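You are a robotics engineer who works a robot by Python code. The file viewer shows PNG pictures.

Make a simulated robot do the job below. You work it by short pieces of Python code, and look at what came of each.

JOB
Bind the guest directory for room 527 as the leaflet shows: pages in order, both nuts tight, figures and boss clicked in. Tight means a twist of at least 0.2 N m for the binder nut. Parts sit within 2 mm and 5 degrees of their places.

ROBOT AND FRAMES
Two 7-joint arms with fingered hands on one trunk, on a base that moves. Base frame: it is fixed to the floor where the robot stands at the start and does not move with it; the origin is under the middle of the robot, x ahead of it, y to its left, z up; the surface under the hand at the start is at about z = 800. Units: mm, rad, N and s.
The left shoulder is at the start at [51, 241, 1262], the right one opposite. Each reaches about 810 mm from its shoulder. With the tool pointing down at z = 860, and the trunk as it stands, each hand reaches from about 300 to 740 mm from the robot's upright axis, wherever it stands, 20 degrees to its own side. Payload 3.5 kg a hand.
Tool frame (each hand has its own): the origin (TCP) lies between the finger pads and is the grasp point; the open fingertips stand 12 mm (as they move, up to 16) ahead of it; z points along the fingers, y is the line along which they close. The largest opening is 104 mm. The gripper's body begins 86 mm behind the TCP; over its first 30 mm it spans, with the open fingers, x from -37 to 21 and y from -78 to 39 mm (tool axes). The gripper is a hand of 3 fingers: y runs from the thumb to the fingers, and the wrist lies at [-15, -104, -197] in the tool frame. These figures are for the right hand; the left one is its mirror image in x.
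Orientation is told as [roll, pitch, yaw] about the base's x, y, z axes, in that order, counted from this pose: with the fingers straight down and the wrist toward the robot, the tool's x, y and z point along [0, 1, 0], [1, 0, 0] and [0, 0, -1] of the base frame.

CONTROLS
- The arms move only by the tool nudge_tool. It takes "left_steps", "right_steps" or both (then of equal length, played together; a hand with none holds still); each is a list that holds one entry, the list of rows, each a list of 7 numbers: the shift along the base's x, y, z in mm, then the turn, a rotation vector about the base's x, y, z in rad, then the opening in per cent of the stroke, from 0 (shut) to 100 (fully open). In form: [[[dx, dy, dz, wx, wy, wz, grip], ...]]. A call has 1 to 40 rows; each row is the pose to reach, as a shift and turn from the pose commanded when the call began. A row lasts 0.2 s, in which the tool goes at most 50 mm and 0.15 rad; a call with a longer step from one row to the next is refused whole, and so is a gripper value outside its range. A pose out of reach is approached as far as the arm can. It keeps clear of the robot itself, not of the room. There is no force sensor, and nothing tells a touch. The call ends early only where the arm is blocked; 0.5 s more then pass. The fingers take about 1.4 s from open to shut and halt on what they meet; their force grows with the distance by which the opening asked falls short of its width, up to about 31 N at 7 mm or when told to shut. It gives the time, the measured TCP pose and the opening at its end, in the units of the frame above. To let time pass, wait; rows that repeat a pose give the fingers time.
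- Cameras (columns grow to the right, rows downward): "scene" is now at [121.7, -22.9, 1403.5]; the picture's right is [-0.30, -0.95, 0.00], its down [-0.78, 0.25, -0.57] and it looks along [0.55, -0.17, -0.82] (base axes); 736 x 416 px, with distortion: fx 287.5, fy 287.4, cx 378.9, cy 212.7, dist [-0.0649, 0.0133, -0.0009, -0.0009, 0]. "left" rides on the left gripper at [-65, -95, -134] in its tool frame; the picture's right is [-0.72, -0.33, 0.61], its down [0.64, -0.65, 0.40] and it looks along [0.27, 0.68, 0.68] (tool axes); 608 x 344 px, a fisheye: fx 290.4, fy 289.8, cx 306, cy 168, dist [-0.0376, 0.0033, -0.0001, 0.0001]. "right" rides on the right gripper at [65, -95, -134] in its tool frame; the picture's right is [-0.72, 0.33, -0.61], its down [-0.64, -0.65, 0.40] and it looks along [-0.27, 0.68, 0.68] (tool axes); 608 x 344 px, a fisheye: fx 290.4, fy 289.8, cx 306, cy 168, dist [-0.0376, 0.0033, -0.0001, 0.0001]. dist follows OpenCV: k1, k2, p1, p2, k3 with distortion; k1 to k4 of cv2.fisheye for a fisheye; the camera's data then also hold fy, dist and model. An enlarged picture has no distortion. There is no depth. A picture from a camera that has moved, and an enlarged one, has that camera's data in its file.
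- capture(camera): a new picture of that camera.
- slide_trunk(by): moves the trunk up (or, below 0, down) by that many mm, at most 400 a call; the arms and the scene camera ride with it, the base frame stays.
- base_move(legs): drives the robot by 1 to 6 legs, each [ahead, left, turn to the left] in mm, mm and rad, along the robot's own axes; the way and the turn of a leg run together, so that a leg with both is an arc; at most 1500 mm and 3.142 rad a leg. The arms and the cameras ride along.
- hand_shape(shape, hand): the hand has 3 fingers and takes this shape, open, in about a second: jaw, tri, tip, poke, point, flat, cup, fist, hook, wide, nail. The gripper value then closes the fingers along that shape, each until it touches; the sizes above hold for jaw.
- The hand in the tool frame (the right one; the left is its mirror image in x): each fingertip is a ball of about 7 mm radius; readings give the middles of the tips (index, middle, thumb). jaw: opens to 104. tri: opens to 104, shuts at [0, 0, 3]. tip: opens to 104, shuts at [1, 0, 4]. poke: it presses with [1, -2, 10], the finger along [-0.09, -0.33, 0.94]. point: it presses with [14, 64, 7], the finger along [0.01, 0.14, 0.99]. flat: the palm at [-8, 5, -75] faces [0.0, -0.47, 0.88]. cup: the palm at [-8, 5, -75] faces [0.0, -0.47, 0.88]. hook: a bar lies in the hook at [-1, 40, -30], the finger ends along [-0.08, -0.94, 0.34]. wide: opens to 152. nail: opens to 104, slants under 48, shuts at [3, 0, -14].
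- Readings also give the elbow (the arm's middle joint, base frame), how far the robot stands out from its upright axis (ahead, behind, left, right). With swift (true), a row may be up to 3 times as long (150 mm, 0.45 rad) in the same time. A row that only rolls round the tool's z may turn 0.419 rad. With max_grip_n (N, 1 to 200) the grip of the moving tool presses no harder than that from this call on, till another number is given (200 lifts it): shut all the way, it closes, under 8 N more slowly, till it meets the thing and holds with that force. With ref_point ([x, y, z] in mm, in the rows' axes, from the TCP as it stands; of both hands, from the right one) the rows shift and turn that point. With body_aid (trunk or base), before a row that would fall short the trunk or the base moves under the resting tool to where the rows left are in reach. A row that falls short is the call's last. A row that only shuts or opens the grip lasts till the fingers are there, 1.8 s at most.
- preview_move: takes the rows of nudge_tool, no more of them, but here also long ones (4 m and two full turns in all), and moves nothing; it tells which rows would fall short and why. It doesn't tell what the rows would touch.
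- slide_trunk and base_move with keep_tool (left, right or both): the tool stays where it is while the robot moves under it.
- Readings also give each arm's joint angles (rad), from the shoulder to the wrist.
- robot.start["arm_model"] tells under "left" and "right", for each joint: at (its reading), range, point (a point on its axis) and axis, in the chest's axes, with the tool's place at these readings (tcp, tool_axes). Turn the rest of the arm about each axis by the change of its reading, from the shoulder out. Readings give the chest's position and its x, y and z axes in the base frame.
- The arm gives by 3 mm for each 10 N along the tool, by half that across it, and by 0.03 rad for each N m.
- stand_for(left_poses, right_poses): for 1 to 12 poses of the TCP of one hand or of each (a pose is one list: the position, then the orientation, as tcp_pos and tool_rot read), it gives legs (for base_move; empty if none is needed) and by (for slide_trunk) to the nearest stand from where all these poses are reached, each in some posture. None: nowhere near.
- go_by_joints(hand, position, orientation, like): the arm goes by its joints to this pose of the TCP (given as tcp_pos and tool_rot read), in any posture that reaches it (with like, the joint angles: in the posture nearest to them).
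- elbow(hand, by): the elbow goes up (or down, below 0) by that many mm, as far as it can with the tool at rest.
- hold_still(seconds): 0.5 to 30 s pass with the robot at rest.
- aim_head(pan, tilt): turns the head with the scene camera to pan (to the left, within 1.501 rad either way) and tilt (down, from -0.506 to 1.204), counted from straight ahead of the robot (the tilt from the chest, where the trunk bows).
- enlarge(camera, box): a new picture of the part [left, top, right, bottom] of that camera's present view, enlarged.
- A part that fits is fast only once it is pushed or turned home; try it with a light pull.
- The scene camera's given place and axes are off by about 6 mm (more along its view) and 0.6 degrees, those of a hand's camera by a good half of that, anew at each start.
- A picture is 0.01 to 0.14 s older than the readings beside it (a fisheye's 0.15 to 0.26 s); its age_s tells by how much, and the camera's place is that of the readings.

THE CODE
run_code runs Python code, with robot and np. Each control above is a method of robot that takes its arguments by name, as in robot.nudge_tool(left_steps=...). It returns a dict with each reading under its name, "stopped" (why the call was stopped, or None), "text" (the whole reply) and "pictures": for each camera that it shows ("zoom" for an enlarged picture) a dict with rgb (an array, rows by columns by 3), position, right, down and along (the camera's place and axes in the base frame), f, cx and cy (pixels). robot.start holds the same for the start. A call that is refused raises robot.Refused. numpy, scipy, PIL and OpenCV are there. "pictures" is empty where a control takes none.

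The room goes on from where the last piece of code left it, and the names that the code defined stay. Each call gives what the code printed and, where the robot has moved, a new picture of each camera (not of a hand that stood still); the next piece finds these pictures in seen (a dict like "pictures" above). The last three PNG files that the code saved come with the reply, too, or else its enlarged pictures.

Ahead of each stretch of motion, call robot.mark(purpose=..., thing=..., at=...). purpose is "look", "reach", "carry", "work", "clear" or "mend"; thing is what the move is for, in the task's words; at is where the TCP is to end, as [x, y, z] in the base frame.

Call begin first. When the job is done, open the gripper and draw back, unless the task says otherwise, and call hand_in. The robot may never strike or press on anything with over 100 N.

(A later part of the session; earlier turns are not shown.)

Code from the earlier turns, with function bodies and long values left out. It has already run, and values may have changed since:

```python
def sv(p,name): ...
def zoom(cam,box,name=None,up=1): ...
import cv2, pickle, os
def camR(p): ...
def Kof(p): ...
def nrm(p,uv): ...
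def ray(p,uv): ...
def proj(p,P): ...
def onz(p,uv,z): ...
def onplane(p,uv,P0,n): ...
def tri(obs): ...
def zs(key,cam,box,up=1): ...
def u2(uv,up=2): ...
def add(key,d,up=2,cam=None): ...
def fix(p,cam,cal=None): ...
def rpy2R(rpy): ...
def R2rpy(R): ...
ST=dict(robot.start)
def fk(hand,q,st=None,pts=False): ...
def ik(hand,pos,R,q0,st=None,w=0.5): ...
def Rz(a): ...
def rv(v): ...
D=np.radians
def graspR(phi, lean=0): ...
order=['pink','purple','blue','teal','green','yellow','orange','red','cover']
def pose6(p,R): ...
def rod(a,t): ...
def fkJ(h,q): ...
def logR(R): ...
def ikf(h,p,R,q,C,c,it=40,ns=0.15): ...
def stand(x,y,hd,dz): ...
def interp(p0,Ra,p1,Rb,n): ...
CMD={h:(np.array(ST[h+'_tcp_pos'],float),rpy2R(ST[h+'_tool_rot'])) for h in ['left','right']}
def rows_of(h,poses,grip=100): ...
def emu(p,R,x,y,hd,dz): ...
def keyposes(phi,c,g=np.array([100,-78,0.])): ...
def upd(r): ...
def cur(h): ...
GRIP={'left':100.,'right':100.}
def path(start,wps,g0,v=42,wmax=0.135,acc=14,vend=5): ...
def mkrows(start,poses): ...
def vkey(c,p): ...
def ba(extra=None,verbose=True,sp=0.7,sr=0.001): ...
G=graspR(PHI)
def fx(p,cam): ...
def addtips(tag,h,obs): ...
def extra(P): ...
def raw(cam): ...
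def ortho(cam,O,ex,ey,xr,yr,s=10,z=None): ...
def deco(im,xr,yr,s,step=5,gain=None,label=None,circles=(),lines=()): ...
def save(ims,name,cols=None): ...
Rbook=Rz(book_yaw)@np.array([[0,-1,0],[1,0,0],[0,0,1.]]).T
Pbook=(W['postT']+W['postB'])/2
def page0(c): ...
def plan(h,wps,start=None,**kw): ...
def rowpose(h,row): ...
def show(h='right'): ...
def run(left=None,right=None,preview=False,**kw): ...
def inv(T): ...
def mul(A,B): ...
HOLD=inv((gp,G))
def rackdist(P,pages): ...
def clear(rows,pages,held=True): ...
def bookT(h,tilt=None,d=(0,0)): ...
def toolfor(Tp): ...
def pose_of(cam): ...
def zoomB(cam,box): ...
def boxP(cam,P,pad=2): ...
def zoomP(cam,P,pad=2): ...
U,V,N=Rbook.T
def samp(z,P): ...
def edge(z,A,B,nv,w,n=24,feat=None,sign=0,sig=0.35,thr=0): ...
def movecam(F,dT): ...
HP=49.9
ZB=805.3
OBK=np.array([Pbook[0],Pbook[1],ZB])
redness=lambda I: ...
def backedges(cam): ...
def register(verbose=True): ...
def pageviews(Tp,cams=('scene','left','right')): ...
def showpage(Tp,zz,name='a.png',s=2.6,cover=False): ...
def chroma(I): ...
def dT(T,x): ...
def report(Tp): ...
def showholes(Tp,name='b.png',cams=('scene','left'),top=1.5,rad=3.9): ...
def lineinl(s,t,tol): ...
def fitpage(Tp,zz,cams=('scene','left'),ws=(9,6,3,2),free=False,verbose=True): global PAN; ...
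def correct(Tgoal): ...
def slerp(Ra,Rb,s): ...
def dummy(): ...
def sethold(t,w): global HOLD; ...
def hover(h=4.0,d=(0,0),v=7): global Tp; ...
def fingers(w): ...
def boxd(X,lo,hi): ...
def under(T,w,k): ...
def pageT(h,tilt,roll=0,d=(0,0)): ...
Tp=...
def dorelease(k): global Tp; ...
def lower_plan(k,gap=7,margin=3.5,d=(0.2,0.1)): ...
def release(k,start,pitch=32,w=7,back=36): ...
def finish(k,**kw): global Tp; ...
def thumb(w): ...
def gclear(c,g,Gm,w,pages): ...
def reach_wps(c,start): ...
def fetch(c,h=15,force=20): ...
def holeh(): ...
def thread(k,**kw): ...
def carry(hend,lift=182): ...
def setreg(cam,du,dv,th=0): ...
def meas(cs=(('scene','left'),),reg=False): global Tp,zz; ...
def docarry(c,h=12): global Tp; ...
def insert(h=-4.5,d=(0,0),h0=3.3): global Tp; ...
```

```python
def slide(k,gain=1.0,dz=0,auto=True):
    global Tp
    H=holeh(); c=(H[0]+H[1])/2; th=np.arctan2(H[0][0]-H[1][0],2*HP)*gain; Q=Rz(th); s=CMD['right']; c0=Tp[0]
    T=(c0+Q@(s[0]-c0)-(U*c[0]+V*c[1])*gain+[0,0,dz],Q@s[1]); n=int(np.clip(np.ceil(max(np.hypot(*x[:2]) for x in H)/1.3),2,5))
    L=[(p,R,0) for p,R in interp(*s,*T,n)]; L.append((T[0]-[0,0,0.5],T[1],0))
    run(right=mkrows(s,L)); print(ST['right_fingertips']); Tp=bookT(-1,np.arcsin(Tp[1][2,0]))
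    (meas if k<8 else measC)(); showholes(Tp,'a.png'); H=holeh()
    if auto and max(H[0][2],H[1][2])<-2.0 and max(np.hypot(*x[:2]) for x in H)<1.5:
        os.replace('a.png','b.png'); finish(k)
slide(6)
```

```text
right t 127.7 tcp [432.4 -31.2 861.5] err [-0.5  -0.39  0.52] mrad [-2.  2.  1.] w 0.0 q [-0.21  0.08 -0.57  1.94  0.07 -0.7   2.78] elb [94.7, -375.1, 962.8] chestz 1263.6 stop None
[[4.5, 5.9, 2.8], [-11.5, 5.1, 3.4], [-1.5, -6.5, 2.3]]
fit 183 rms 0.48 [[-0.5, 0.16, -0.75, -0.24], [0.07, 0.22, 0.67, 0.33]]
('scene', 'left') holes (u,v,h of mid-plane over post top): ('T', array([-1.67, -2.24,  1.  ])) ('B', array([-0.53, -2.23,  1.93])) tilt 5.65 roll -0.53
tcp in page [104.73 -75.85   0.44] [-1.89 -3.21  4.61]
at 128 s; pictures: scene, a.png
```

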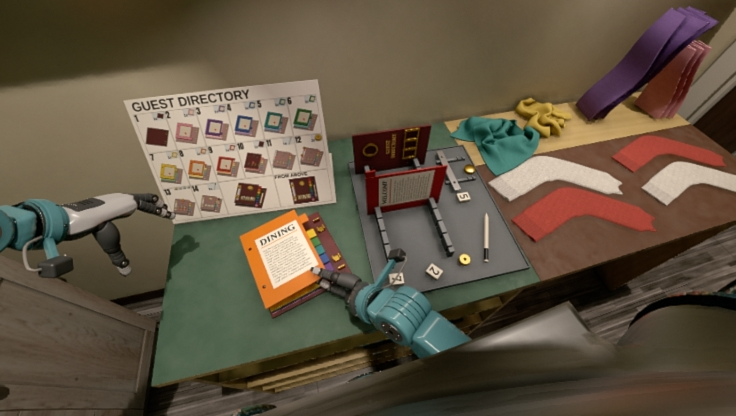

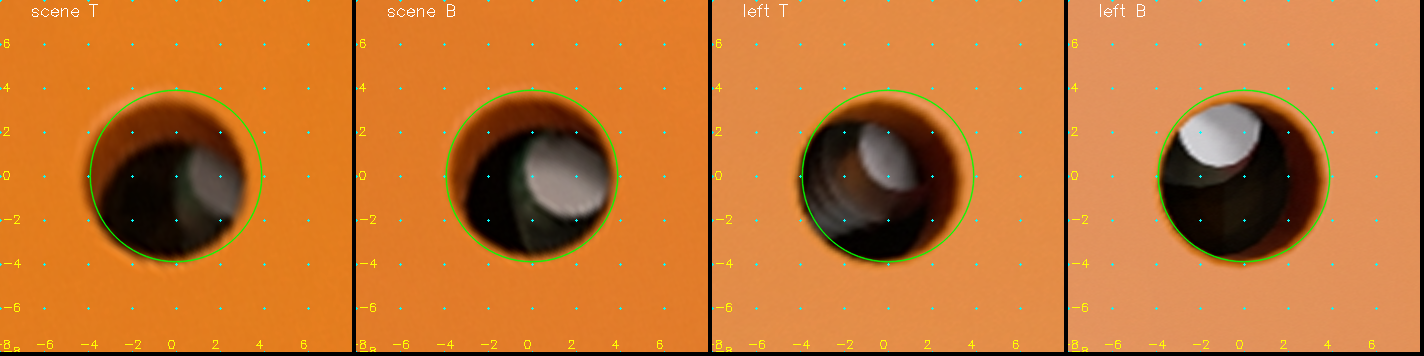

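```python
slide(6,gain=1.1)
```

```text
right t 128.7 tcp [432.3 -31.  861. ] err [-1.75 -0.39  0.52] mrad [-0.  3. -5.] w 0.0 q [-0.22  0.07 -0.57  1.93  0.04 -0.7   2.78] elb [94.8, -372.7, 967.4] chestz 1263.3 stop None
[[8.6, 4.8, 4.1], [-11.7, 5.5, 3.7], [-1.4, -7.3, 3.3]]
fit 182 rms 0.38 [[-0.52, 0.23, -0.47, -0.17], [-0.05, 0.22, 0.46, 0.26]]
('scene', 'left') holes (u,v,h of mid-plane over post top): ('T', array([ 1.22,  1.12, -0.43])) ('B', array([ 0.53,  1.18, -3.98])) tilt 9.28 roll 2.04
tcp in page [104.83 -76.66   0.46] [-1.86 -3.13  0.04]
at 129 s; pictures: scene, a.png
```

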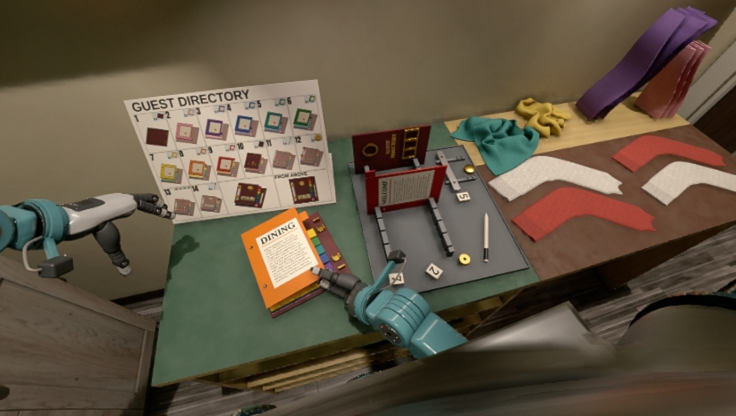

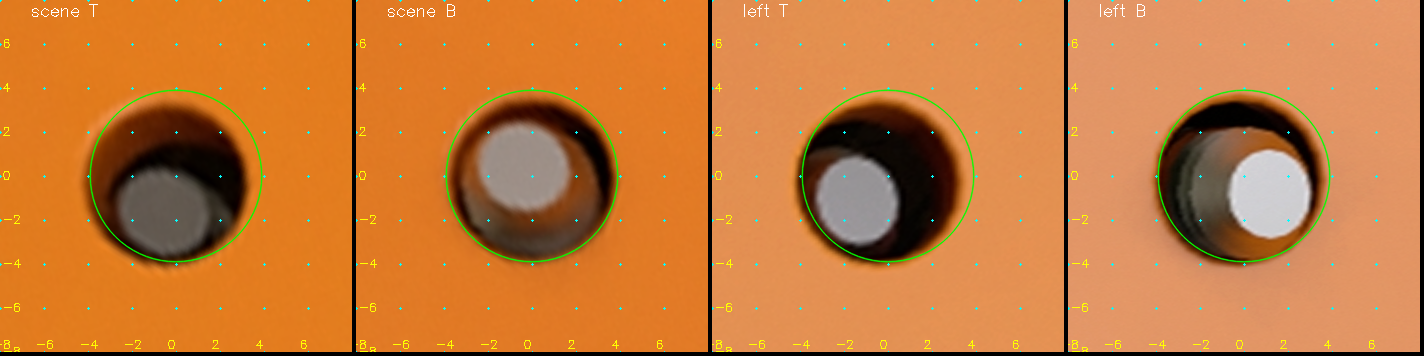

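```python
slide(6,gain=0.85,dz=-1.0)
```

```text
right t 129.5 tcp [432.6 -30.6 859.3] err [-1.01 -0.12  0.32] mrad [-5.  2. -1.] w 0.0 q [-0.21  0.07 -0.57  1.93  0.05 -0.7   2.78] elb [95.2, -372.7, 966.5] chestz 1263.3 stop None
[[6.5, 6.2, 4.3], [-11.0, 3.8, 3.7], [-1.4, -7.3, 3.3]]
fit 184 rms 0.5 [[-0.51, 0.12, -0.83, -0.24], [0.1, 0.25, 0.63, 0.37]]
('scene', 'left') holes (u,v,h of mid-plane over post top): ('T', array([-0.02,  0.35, -1.28])) ('B', array([-0.75,  0.39,  1.44])) tilt 5.1 roll -1.56
tcp in page [104.75 -76.24  -0.75] [-2.31 -2.64  5.72]
at 130 s; pictures: scene, a.png
```

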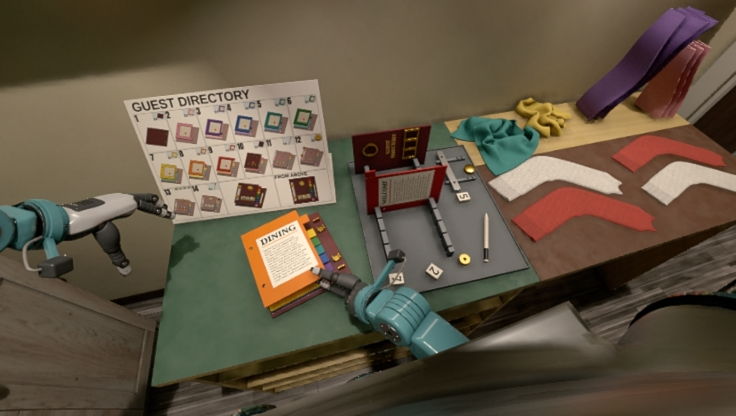

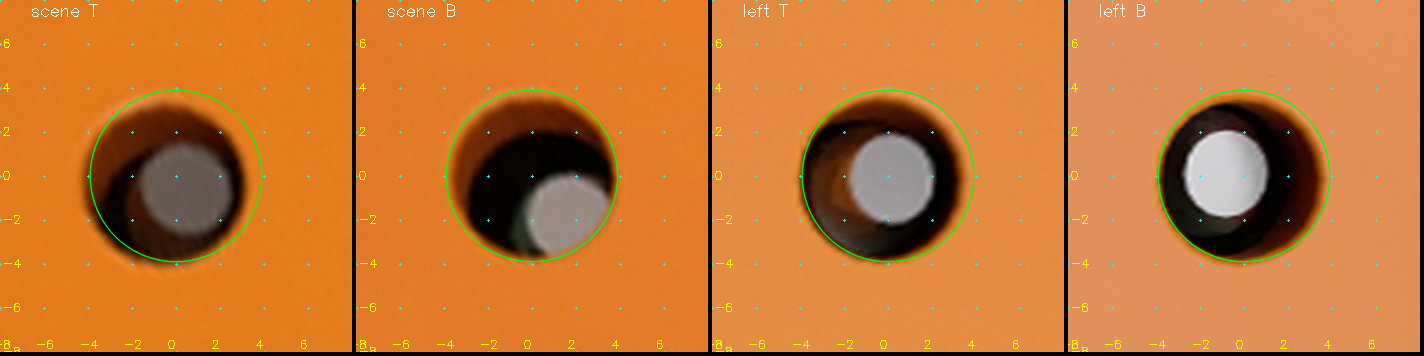

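```python
def tipdown(k,h=-7.0,tilt=9.5,d=(0,0.1),auto=True):
    global Tp
    Tg=pageT(h,D(tilt),0,d); L=[correct((Tp[0]+(Tg[0]-Tp[0])*s,slerp(Tp[1],Tg[1],s)))+(0,) for s in (0.25,0.55,0.85,1)]; print('under',under(L[-1][:2],0,k))
    if under(L[-1][:2],0,k)<1.5: return
    run(right=mkrows(CMD['right'],L)); print(ST['right_fingertips']); Tp=Tg
    (meas if k<8 else measC)(); showholes(Tp,'a.png'); H=holeh()
    if auto and max(H[0][2],H[1][2])<-2.0 and max(np.hypot(*x[:2]) for x in H)<1.5:
        os.replace('a.png','b.png'); finish(k)
tipdown(6)
```

```text
under 2.6750719998332073
right t 130.6 tcp [431.9 -30.8 858.8] err [-1.92 -0.42  0.95] mrad [ 1.  6. -6.] w 0.0 q [-0.22  0.06 -0.58  1.93 -0.04 -0.7   2.78] elb [92.7, -368.9, 965.9] chestz 1264.7 stop None
[[6.5, 6.2, 4.3], [-12.3, 3.5, 4.0], [-0.6, -7.1, 2.5]]
fit 192 rms 0.28 [[-0.34, 0.09, -0.38, -0.2], [0.03, 0.19, 0.33, 0.24]]
('scene', 'left') holes (u,v,h of mid-plane over post top): ('T', array([ 0.07,  0.29, -7.69])) ('B', array([-0.16,  0.4 , -2.91])) tilt 6.59 roll -2.74
tcp in page [104.26 -77.86  -0.17] [-3.03 -2.89  9.33]
tilt 12.5 gap 13.5 clear [3.24 3.77]
[857.7  854.75 851.67 848.85 847.05 847.05 847.05 847.05 847.05]
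[ 99. 120.  99.  11.]
11 rows; every row is in reach
right t 133.2 tcp [414.  -63.2 846.1] err [-0.24 -0.55 -0.95] mrad [ 4. -3.  6.] w 10.2 q [ 0.04  0.07 -0.65  2.04  0.11 -1.59  2.95] elb [167.8, -355.4, 957.0] chestz 1263.6 stop None
flat would be -23.77547368081673
reg scene [ 0.73 -0.54] mrad -1.5 inl 69 / 93
reg left [ 0.81 -0.66] mrad -1.9 inl 83 / 117
fit 191 rms 0.14 [[-0.22, 0.14, -0.15, -0.07], [-0.0, 0.07, 0.09, 0.11]]
('scene', 'left') holes (u,v,h of mid-plane over post top): ('T', array([  0.97,  -0.44, -24.9 ])) ('B', array([ -0.44,  -0.43, -24.87])) tilt 0.49 roll -0.02
tcp in page [ 127.69 -103.94   21.28] [34.12  2.89  1.48]
at 133 s; pictures: scene, right, b.png, a.png
```

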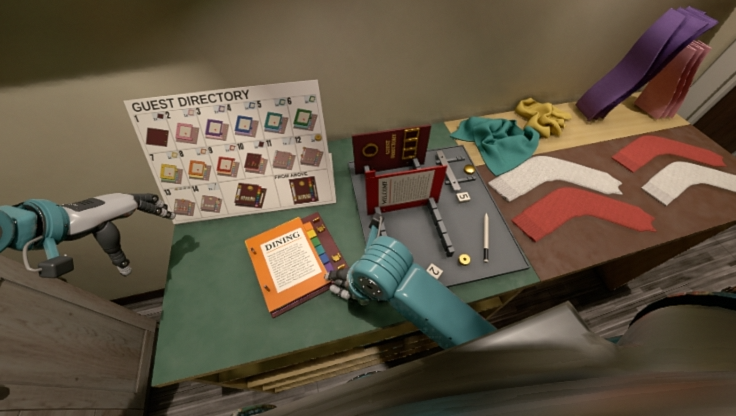

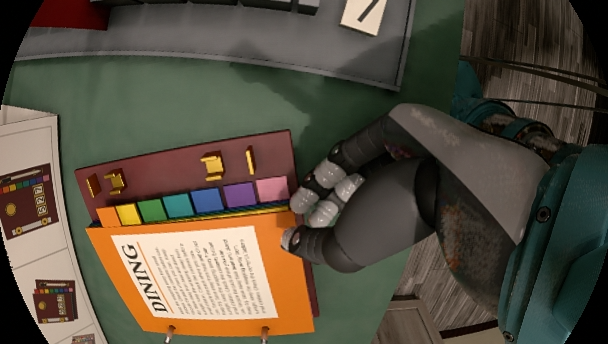

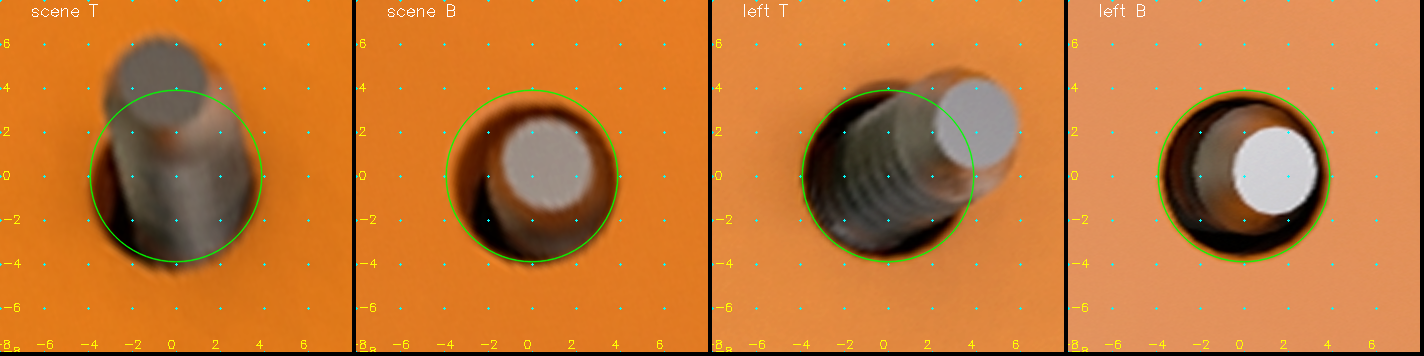

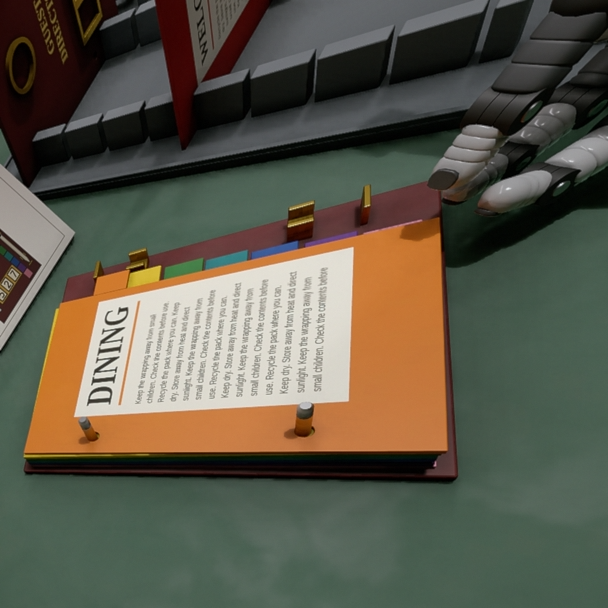

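```python
TILT=D(10); sethold([104,-76.3,0],[-3,-2.3,1.0])
fetch('red',h=17)
```

```text
hand clearance [277. 283. 292. 303. 285. 268. 254. 242. 231. 221. 210. 198. 186. 174. 163. 151. 142. 135. 123. 114. 108. 106. 105. 105.]
24 rows; every row is in reach
right t 139.1 tcp [ 611.8 -320.9  926.7] err [-0.24  0.77 -0.39] mrad [-0. -1. -0.] w 0.0 q [ 0.19  0.78 -0.11  1.57  1.57 -0.8   0.18] elb [251.1, -547.8, 1045.8] chestz 1263.7 stop None
[[6.9, 5.9, 3.9], [-11.2, 6.9, 2.7], [0.6, -5.5, 4.0]]
[130. 105.  74.  41.]
27 rows; every row is in reach
right t 145.0 tcp [431.5 -28.7 882.7] err [-0.76  0.91 -0.93] mrad [ 1. -1. -3.] w 0.0 q [-0.15  0.11 -0.62  2.03  0.03 -0.89  2.83] elb [115.4, -379.7, 962.2] chestz 1263.1 stop None
[[6.5, 5.8, 4.6], [-11.0, 6.1, 2.8], [1.3, -7.0, 2.1]]
fit 186 rms 0.25 [[-0.14, 0.43, 0.1, -0.03], [-0.36, 0.1, 0.01, -0.06]]
('scene', 'left') holes (u,v,h of mid-plane over post top): ('T', array([-10.7 , -13.41,   0.3 ])) ('B', array([ -0.61, -12.68,   6.87])) tilt 13.93 roll -3.78
tcp in page [103.16 -75.96   0.73] [-4.36 -6.8  -1.55]
at 145 s; pictures: scene, right, b.png, a.png
```

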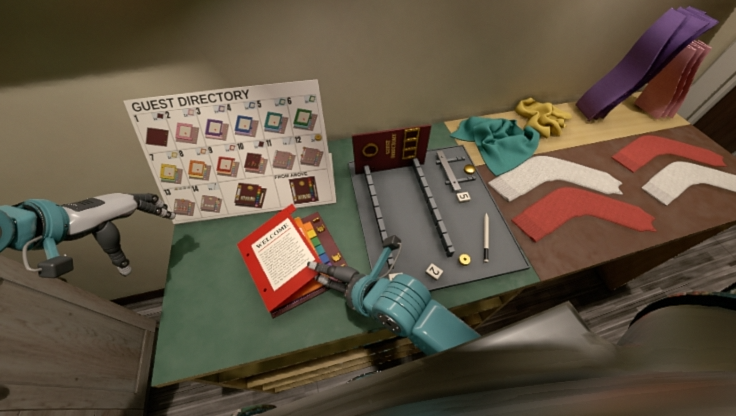

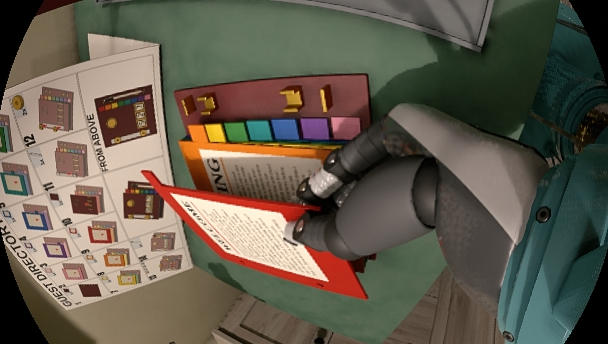

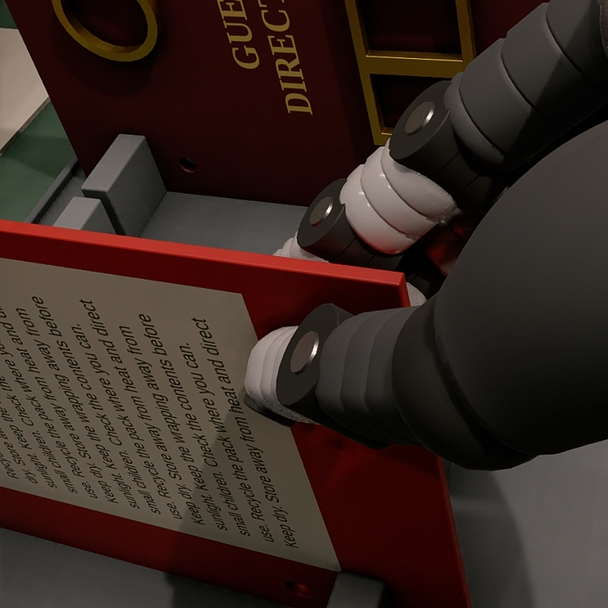

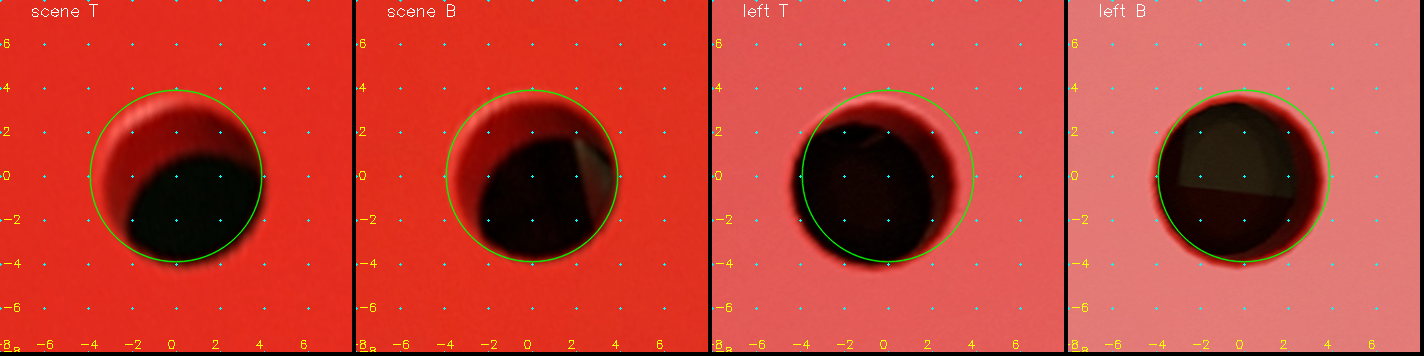

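```python
hover(h=7.5,v=6)
```

```text
right t 147.0 tcp [432.6 -29.6 874. ] err [-0.23  0.07 -1.57] mrad [ 0. -2. -1.] w 0.0 q [-0.24  0.04 -0.59  1.97 -0.05 -0.7   2.88] elb [86.1, -365.5, 968.7] chestz 1263.1 stop None
[[2.4, 6.2, 4.1], [-9.3, 6.1, 4.3], [-0.3, -6.1, 3.7]]
fit 185 rms 0.31 [[-0.33, 0.47, -0.11, -0.13], [-0.26, 0.13, 0.34, -0.01]]
('scene', 'left') holes (u,v,h of mid-plane over post top): ('T', array([0.05, 0.44, 9.14])) ('B', array([-1.15,  0.53, 13.24])) tilt 6.0 roll -2.36
tcp in page [104.6  -75.74   0.18] [-4.31 -5.94  3.17]
at 147 s; pictures: scene, right, a.png
```

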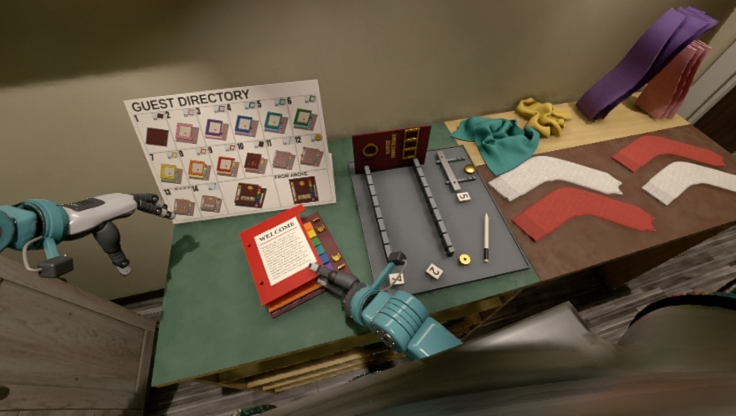

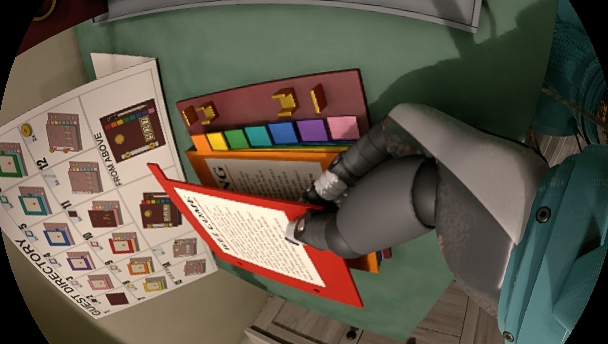

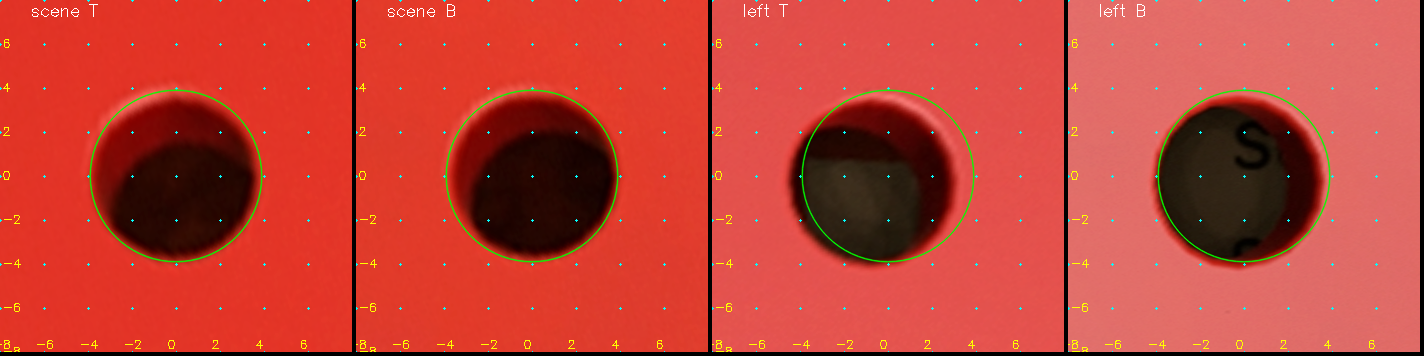

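```python
TILT=D(10.5); thread(7,d=(0,0),h0=3.5)
```

```text
under 4.984020587515765
right t 149.1 tcp [432.5 -30.2 866.8] err [-0.55 -0.46  1.9 ] mrad [-3. -0. -3.] w 0.0 q [-0.25  0.04 -0.59  1.93 -0.13 -0.65  2.84] elb [81.6, -364.6, 970.7] chestz 1263.1 stop None
[[9.4, 5.1, 4.0], [-11.1, 4.8, 3.8], [3.7, -6.7, 4.0]]
fit 119 rms 0.57 [[-0.33, 0.75, None, 0.03], [-0.05, -0.19, -0.08, None]]
('scene', 'left') holes (u,v,h of mid-plane over post top): ('T', array([ 5.17,  3.08, -7.77])) ('B', array([3.38, 3.8 , 4.11])) tilt 3.66 roll -6.84
tcp in page [100.68 -79.78   4.16] [-6.2  -5.06 12.62]
at 149 s; pictures: scene, right, a.png
```

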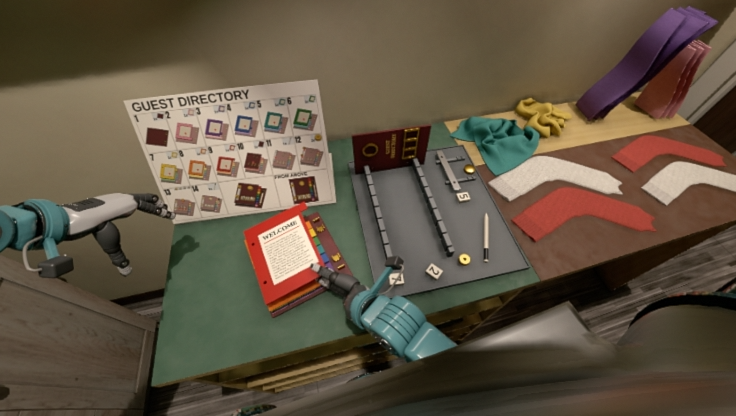

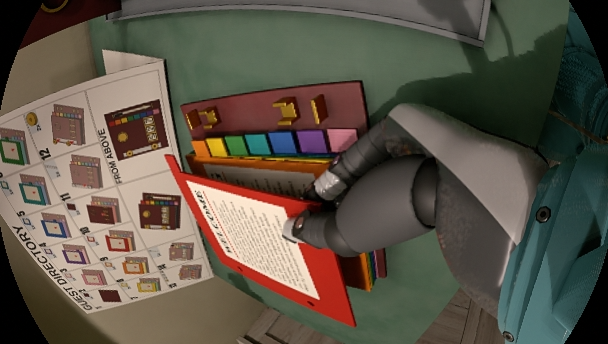

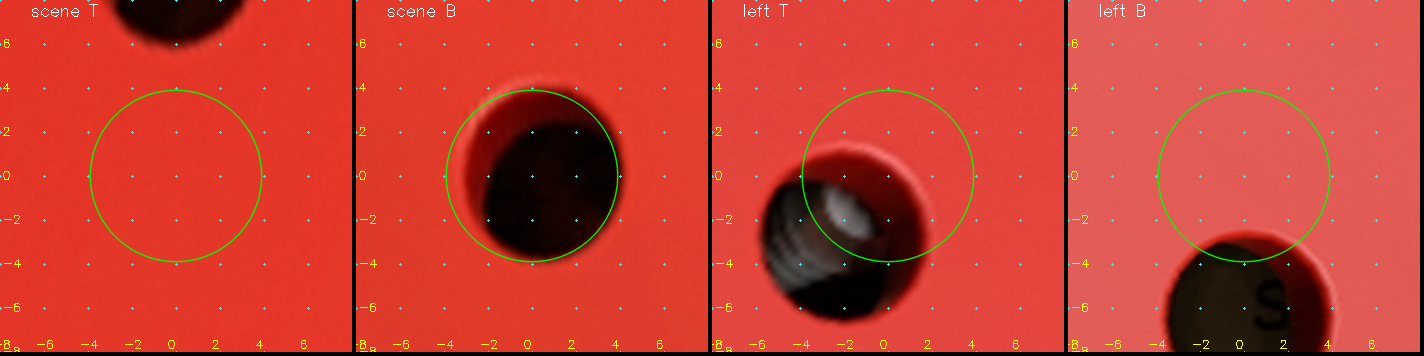

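```python
upd(robot.hold_still(seconds=0.5)); print(ST['right_fingertips']); Tp=bookT(3,D(5)); zz=pageviews(Tp); Tp=fitpage(Tp,zz,ws=(12,9,6,3,2)); report(Tp); showpage(Tp,zz,'b.png'); showholes(Tp,'a.png')
```

```text
[[13.0, 3.8, 2.9], [-11.1, 4.8, 3.8], [4.0, -7.4, 4.0]]
fit 108 rms 0.61 [[-0.95, 0.19, 0.01, -0.03], [None, None, None, 0.08]]
holes (u,v,h of mid-plane over post top): ('T', array([ 10.52,   5.3 , -15.32])) ('B', array([4.45, 7.04, 2.25])) tilt 6.48 roll -10.14
at 150 s; pictures: scene, b.png, a.png
```

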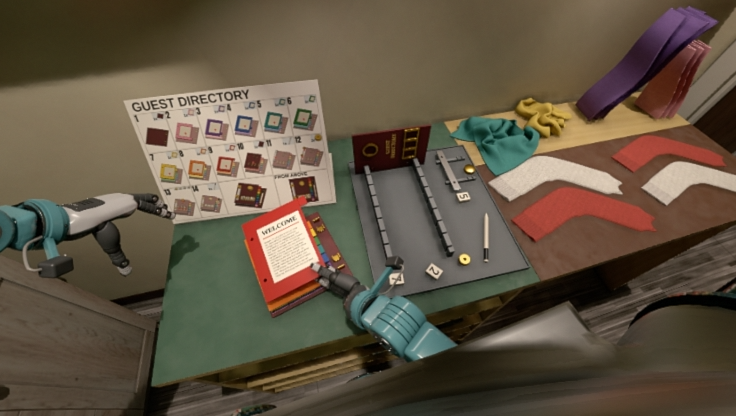

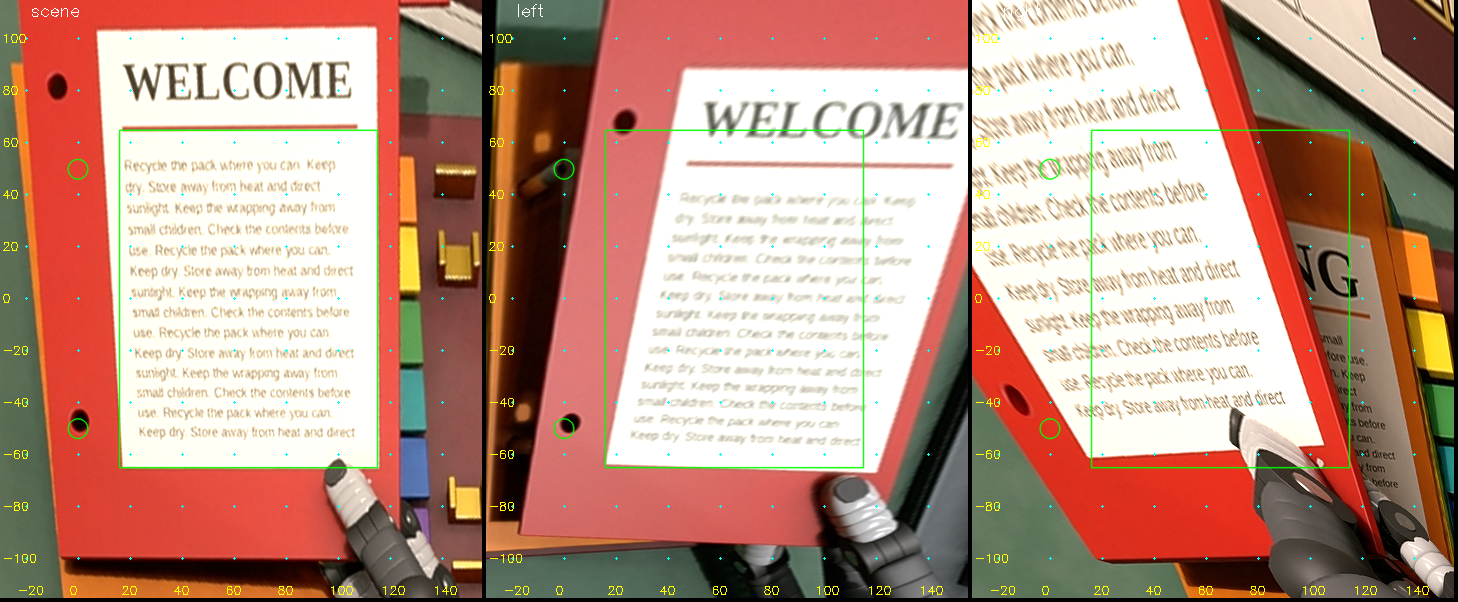

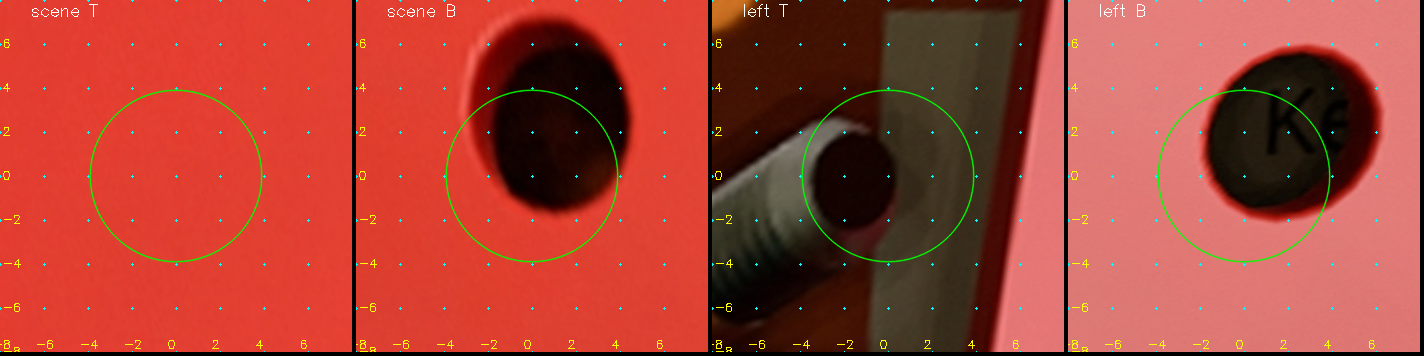

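```python
def fitq(T,zz,**kw):
    import io,contextlib
    b=io.StringIO()
    try:
        with contextlib.redirect_stdout(b): T=fitpage(T,zz,**kw)
    except Exception as e: return T,0,9
    w=b.getvalue().split(); return T,int(w[1]),float(w[3])
def meas(cs=None,reg=False):
    global Tp,zz
    zz=pageviews(Tp,('scene','left')); T1,n,e=fitq(Tp,zz)
    if n<165 or e>0.9:
        p,R=cur('right'); best=(T1,n,e); zz={c:zoomP(c,[OBK+Rbook@[a,b,h] for a in(-25,60,140) for b in(-115,0,115) for h in(30,80)]) for c in('scene','left')}
        for ax in (-8,0,8,16,24):
            for az in (-8,0,8):
                Q=R@rv([D(ax),0,D(az)])@R.T; T0=mul((p,R),HOLD); c=fitq((p+Q@(T0[0]-p),Q@T0[1]),zz,ws=(10,7,5,3,2))
                if c[1]-40*c[2]>best[1]-40*best[2]: best=c
                if best[1]>175 and best[2]<0.7: break
            if best[1]>175 and best[2]<0.7: break
        T1,n,e=best
    Tp=T1; print('fit',n,e,end=' '); report(Tp); H2=mul(inv(cur('right')),Tp); print('tcp in page',inv(H2)[0],np.degrees(logR(H2[1]@HOLD[1].T)))
meas(); showholes(Tp,'a.png'); zs('b','right',[240,150,360,270],1.3); zoomP('left',[cur('right')[0]+np.array(d) for d in ([25,25,25],[-25,-25,-25],[25,-25,-25],[-25,25,25])]); sv(_ if False else zoomP('left',[cur('right')[0]+np.array(d) for d in ([25,25,25],[-25,-25,-25],[25,-25,-25],[-25,25,25])]),'c.png')
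```

```text
fit 185 0.38 holes (u,v,h of mid-plane over post top): ('T', array([11.13,  8.34, 17.43])) ('B', array([5.88, 9.41, 3.9 ])) tilt 10.36 roll 7.79
tcp in page [100.58 -78.38   0.  ] [ 1.55 -1.66 -1.4 ]
b (608, 608, 3) 1378.6 335.4 87.9 [ 0.33  0.63 -0.7 ]
at 150 s; pictures: a.png, b.png, c.png
```

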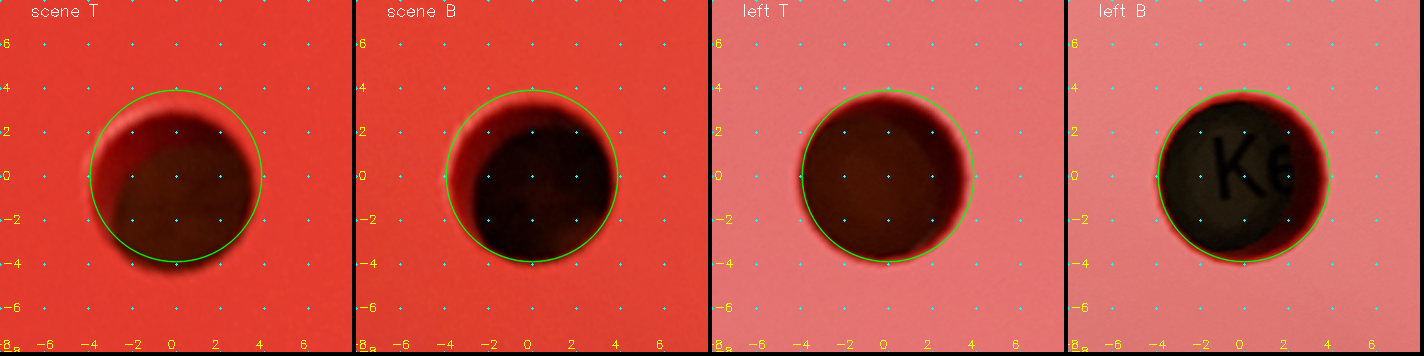

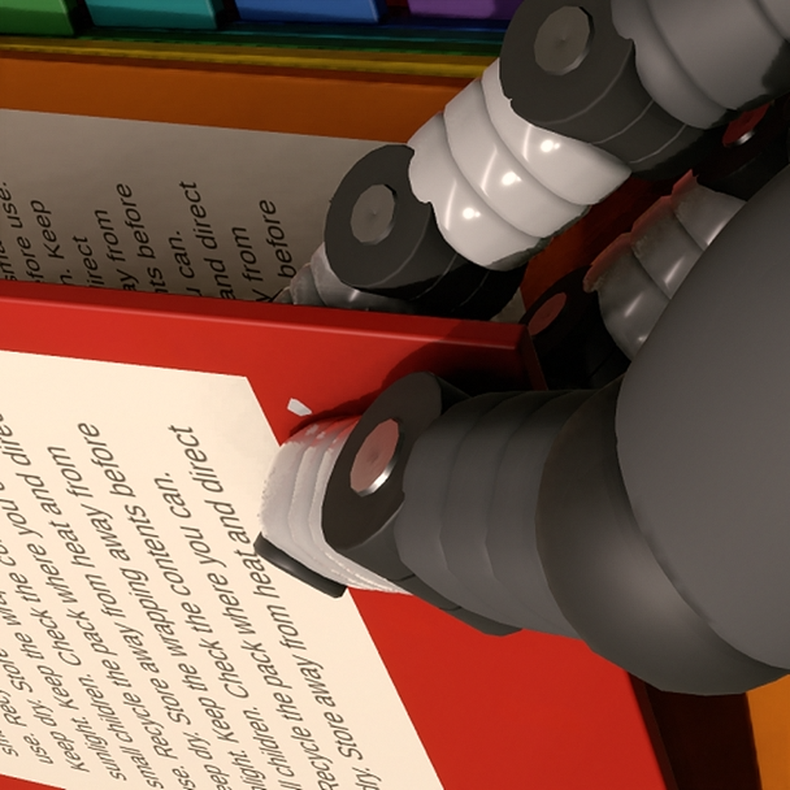

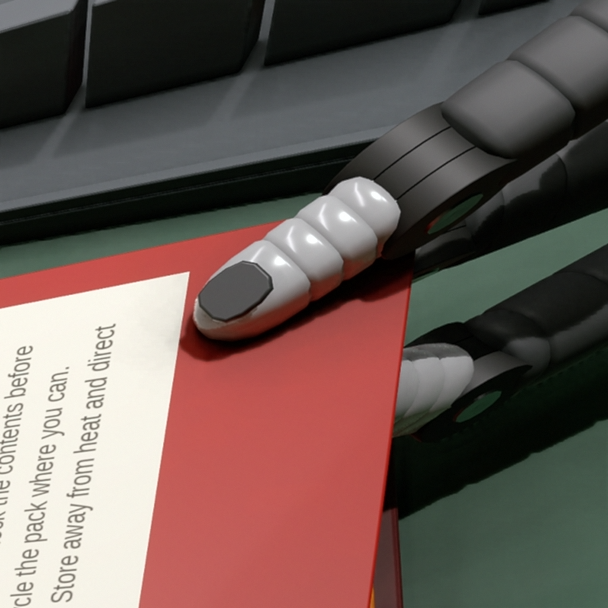

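```python
Tg=pageT(5,D(10),D(3)); T=correct(Tg); print(T[0]-CMD['right'][0],under(T,0,7))
rr=plan('right',[dict(p=T[0],R=T[1],v=5)],vend=2,acc=4); print(len(rr))
run(right=rr); print(ST['right_fingertips'])
run(right=[[0,0,0,0,0,0,0]]*2,max_grip_n=11); print(ST['right_fingertips']); Tp=bookT(2); meas(); showholes(Tp,'a.png')
```

```text
[-4.28  2.56  0.16] 7.158374597558401
7
right t 151.2 tcp [427.7 -28.3 865.2] err [-1.07 -1.12  0.14] mrad [ 3.  1. -2.] w 0.0 q [-0.2   0.07 -0.6   1.96 -0.02 -0.78  2.82] elb [100.1, -371.8, 966.6] chestz 1263.1 stop None
[[3.9, 6.8, 4.9], [-10.8, 5.5, 4.3], [1.3, -5.4, 3.3]]
right t 152.1 tcp [427.9 -28.3 865.2] err [-0.87 -1.12  0.14] mrad [ 2. -1. -0.] w 0.0 q [-0.2   0.07 -0.6   1.96 -0.02 -0.78  2.82] elb [100.1, -371.8, 966.6] chestz 1263.1 stop None
[[7.1, 6.0, 5.8], [-11.6, 6.8, 4.2], [-0.6, -5.9, 3.3]]
fit 187 0.41 holes (u,v,h of mid-plane over post top): ('T', array([-1.65,  0.17,  8.06])) ('B', array([-3.76,  0.44,  1.04])) tilt 8.33 roll 4.04
tcp in page [105.35 -76.88   2.25] [ 2.94 -0.22 -0.57]
at 152 s; pictures: scene, right, a.png
```

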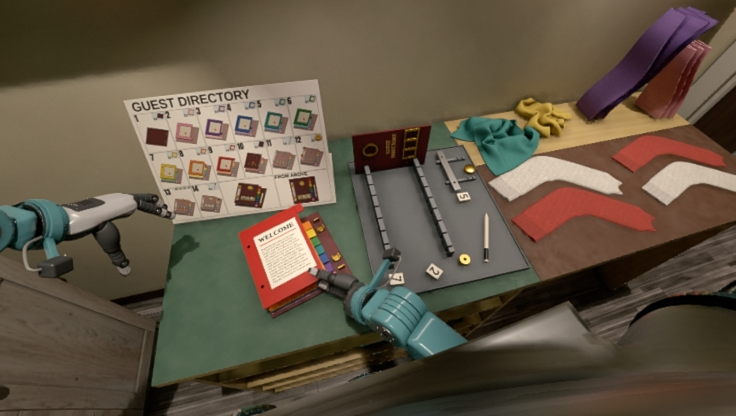

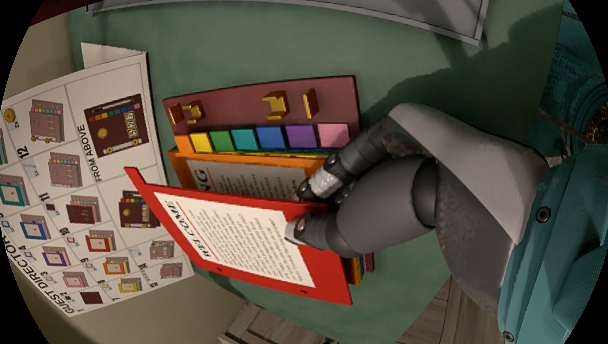

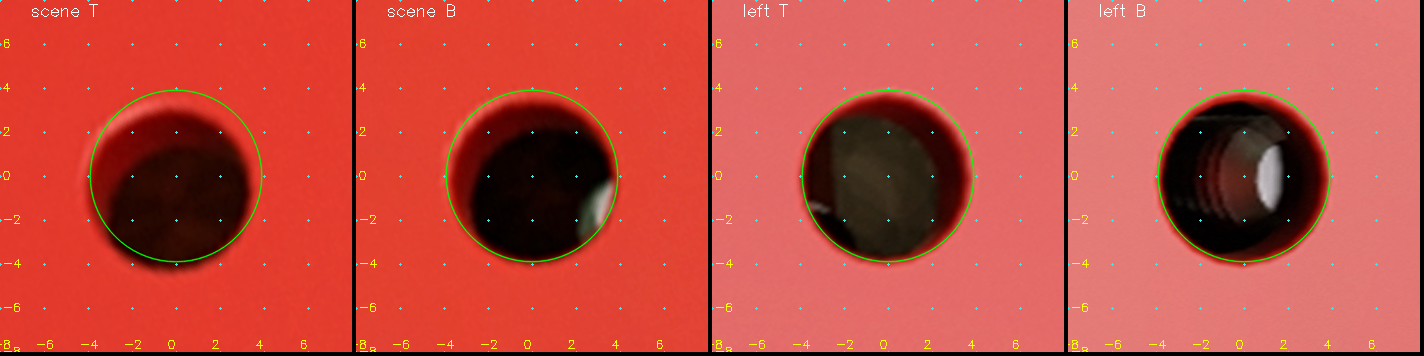

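```python
TILT=D(10); thread(7,d=(0.1,0),h0=2.5)
```

```text
under 9.051723053004807
right t 154.4 tcp [432.1 -30.  862.8] err [-0.86 -0.34 -1.54] mrad [-2. -1.  2.] w 0.0 q [-0.16  0.07 -0.6   1.99  0.02 -0.92  2.8 ] elb [109.5, -371.0, 962.4] chestz 1263.1 stop None
[[6.6, 5.7, 3.4], [-10.7, 6.7, 4.8], [-0.6, -5.9, 3.3]]
fit 181 0.25 holes (u,v,h of mid-plane over post top): ('T', array([ 0.35, -0.13, -9.51])) ('B', array([ 0.49, -0.13, -9.26])) tilt 12.56 roll -0.14
tcp in page [104.84 -76.67   0.64] [ 1.55 -0.25 -2.45]
tilt 12.0 gap 7.0 clear [6.71 3.52]
[857.28 855.28 853.19 851.27 850.05 850.05 850.05 850.05 850.05]
[ 99. 258.  99.  19.]
11 rows; every row is in reach
right t 157.0 tcp [414.6 -62.7 849.6] err [ 0.17  0.06 -0.45] mrad [-2.  2. -2.] w 12.7 q [ 0.03  0.04 -0.63  2.04  0.09 -1.62  2.92] elb [163.8, -349.2, 960.6] chestz 1263.4 stop None
flat would be -20.77547368081673
reg scene [ 0.71 -0.78] mrad -1.9 inl 62 / 80
reg left [ 0.75 -0.67] mrad 2.0 inl 58 / 96
fit 192 0.25 holes (u,v,h of mid-plane over post top): ('T', array([  0.75,   0.08, -11.92])) ('B', array([-0.51,  0.23, -6.49])) tilt -3.05 roll -3.12
tcp in page [ 126.84 -104.37   11.35] [34.47  2.13  4.07]
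at 157 s; pictures: scene, right, b.png, a.png
```

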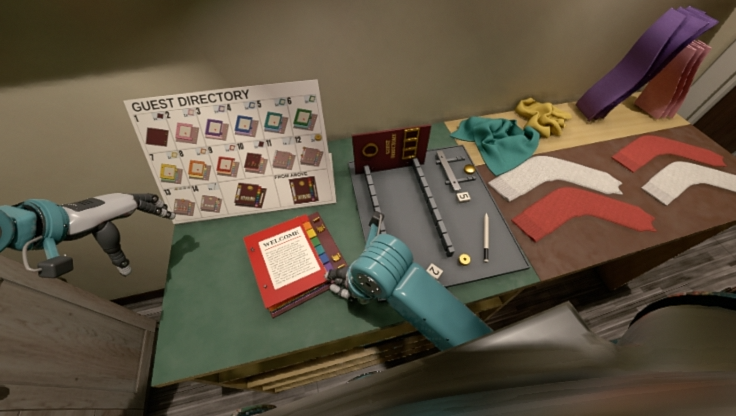

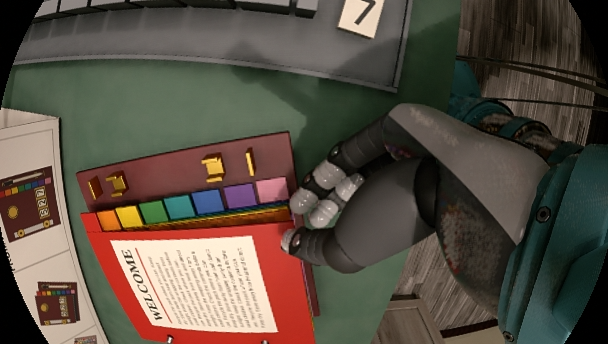

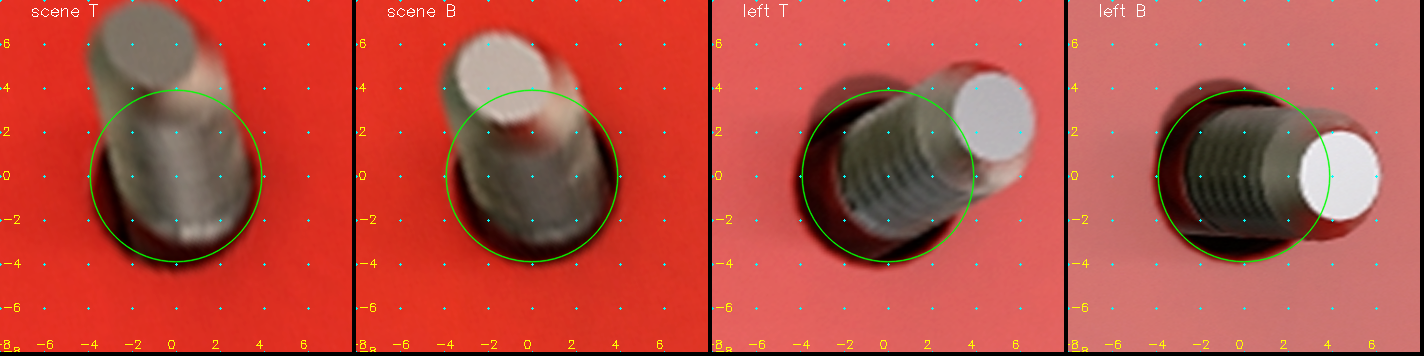

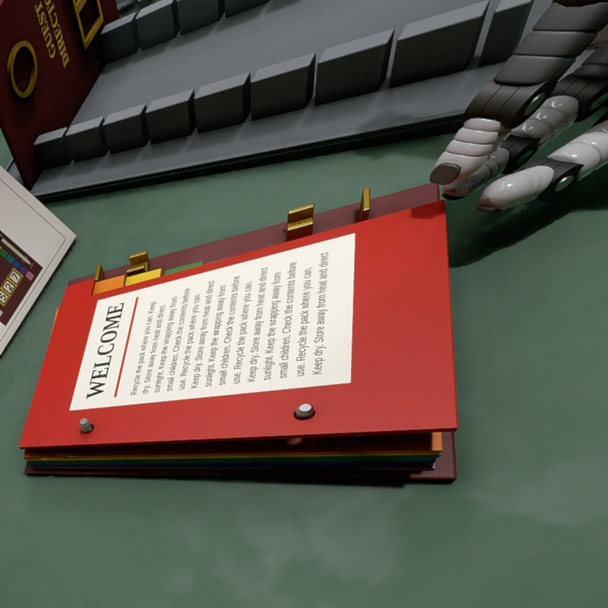

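```python
meas()
def press(k,u=40,v=-42,top=None,above=1.0):
    global Tp
    p,R=CMD['right']; Rp=Rbook@G@rv([-D(35),0,0]); q=OBK+U*u+V*v
    F=fingers(GRIP['right']*1.04); low=min((Rp@np.array(a,float))[2]-r for a,r in F); zt=(top or (ZB+3*(k+1)-1.0))+above-low; zh=Pbook[2]+6-low
    rr=plan('right',[dict(p=[p[0],p[1],zh+2],R=Rp,r=12),dict(p=[q[0],q[1],zh],R=Rp,r=10),dict(p=[q[0],q[1],zt],R=Rp,v=7)],vend=3); print(low,zt)
    if run(right=rr,preview=True):
        robot.mark(purpose='mend',thing='press the '+order[k]+' page down the posts',at=[float(q[0]),float(q[1]),float(zt)]); run(right=rr)
        Tp=bookT(ZB+3*k+1-Pbook[2],0); ims=[]
        sv(zoomP('left',[OBK+Rbook@[a,b,h] for a in(-20,60) for b in(-105,105) for h in(0,45)]),'a.png')
if holeh()[1][2]>-19: press(7)
```

```text
fit 192 0.26 holes (u,v,h of mid-plane over post top): ('T', array([  0.78,   0.07, -11.94])) ('B', array([-0.49,  0.23, -6.53])) tilt -3.03 roll -3.11
tcp in page [ 126.82 -104.36   11.33] [34.46  2.14  4.05]
-21.5750336889464 850.8750336889464
8 rows; right hand would fall short: row 4, 5, 6, 7, 8 (row 4: the arm would meet the robot's body; short by 36.0 mm and 0.0 rad; another posture of the arm reaches the last pose; with body_aid the robot looks for a place from which the rows are in reach)
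at 157 s; pictures: scene, 501_zoom.png, 502_zoom.png
```

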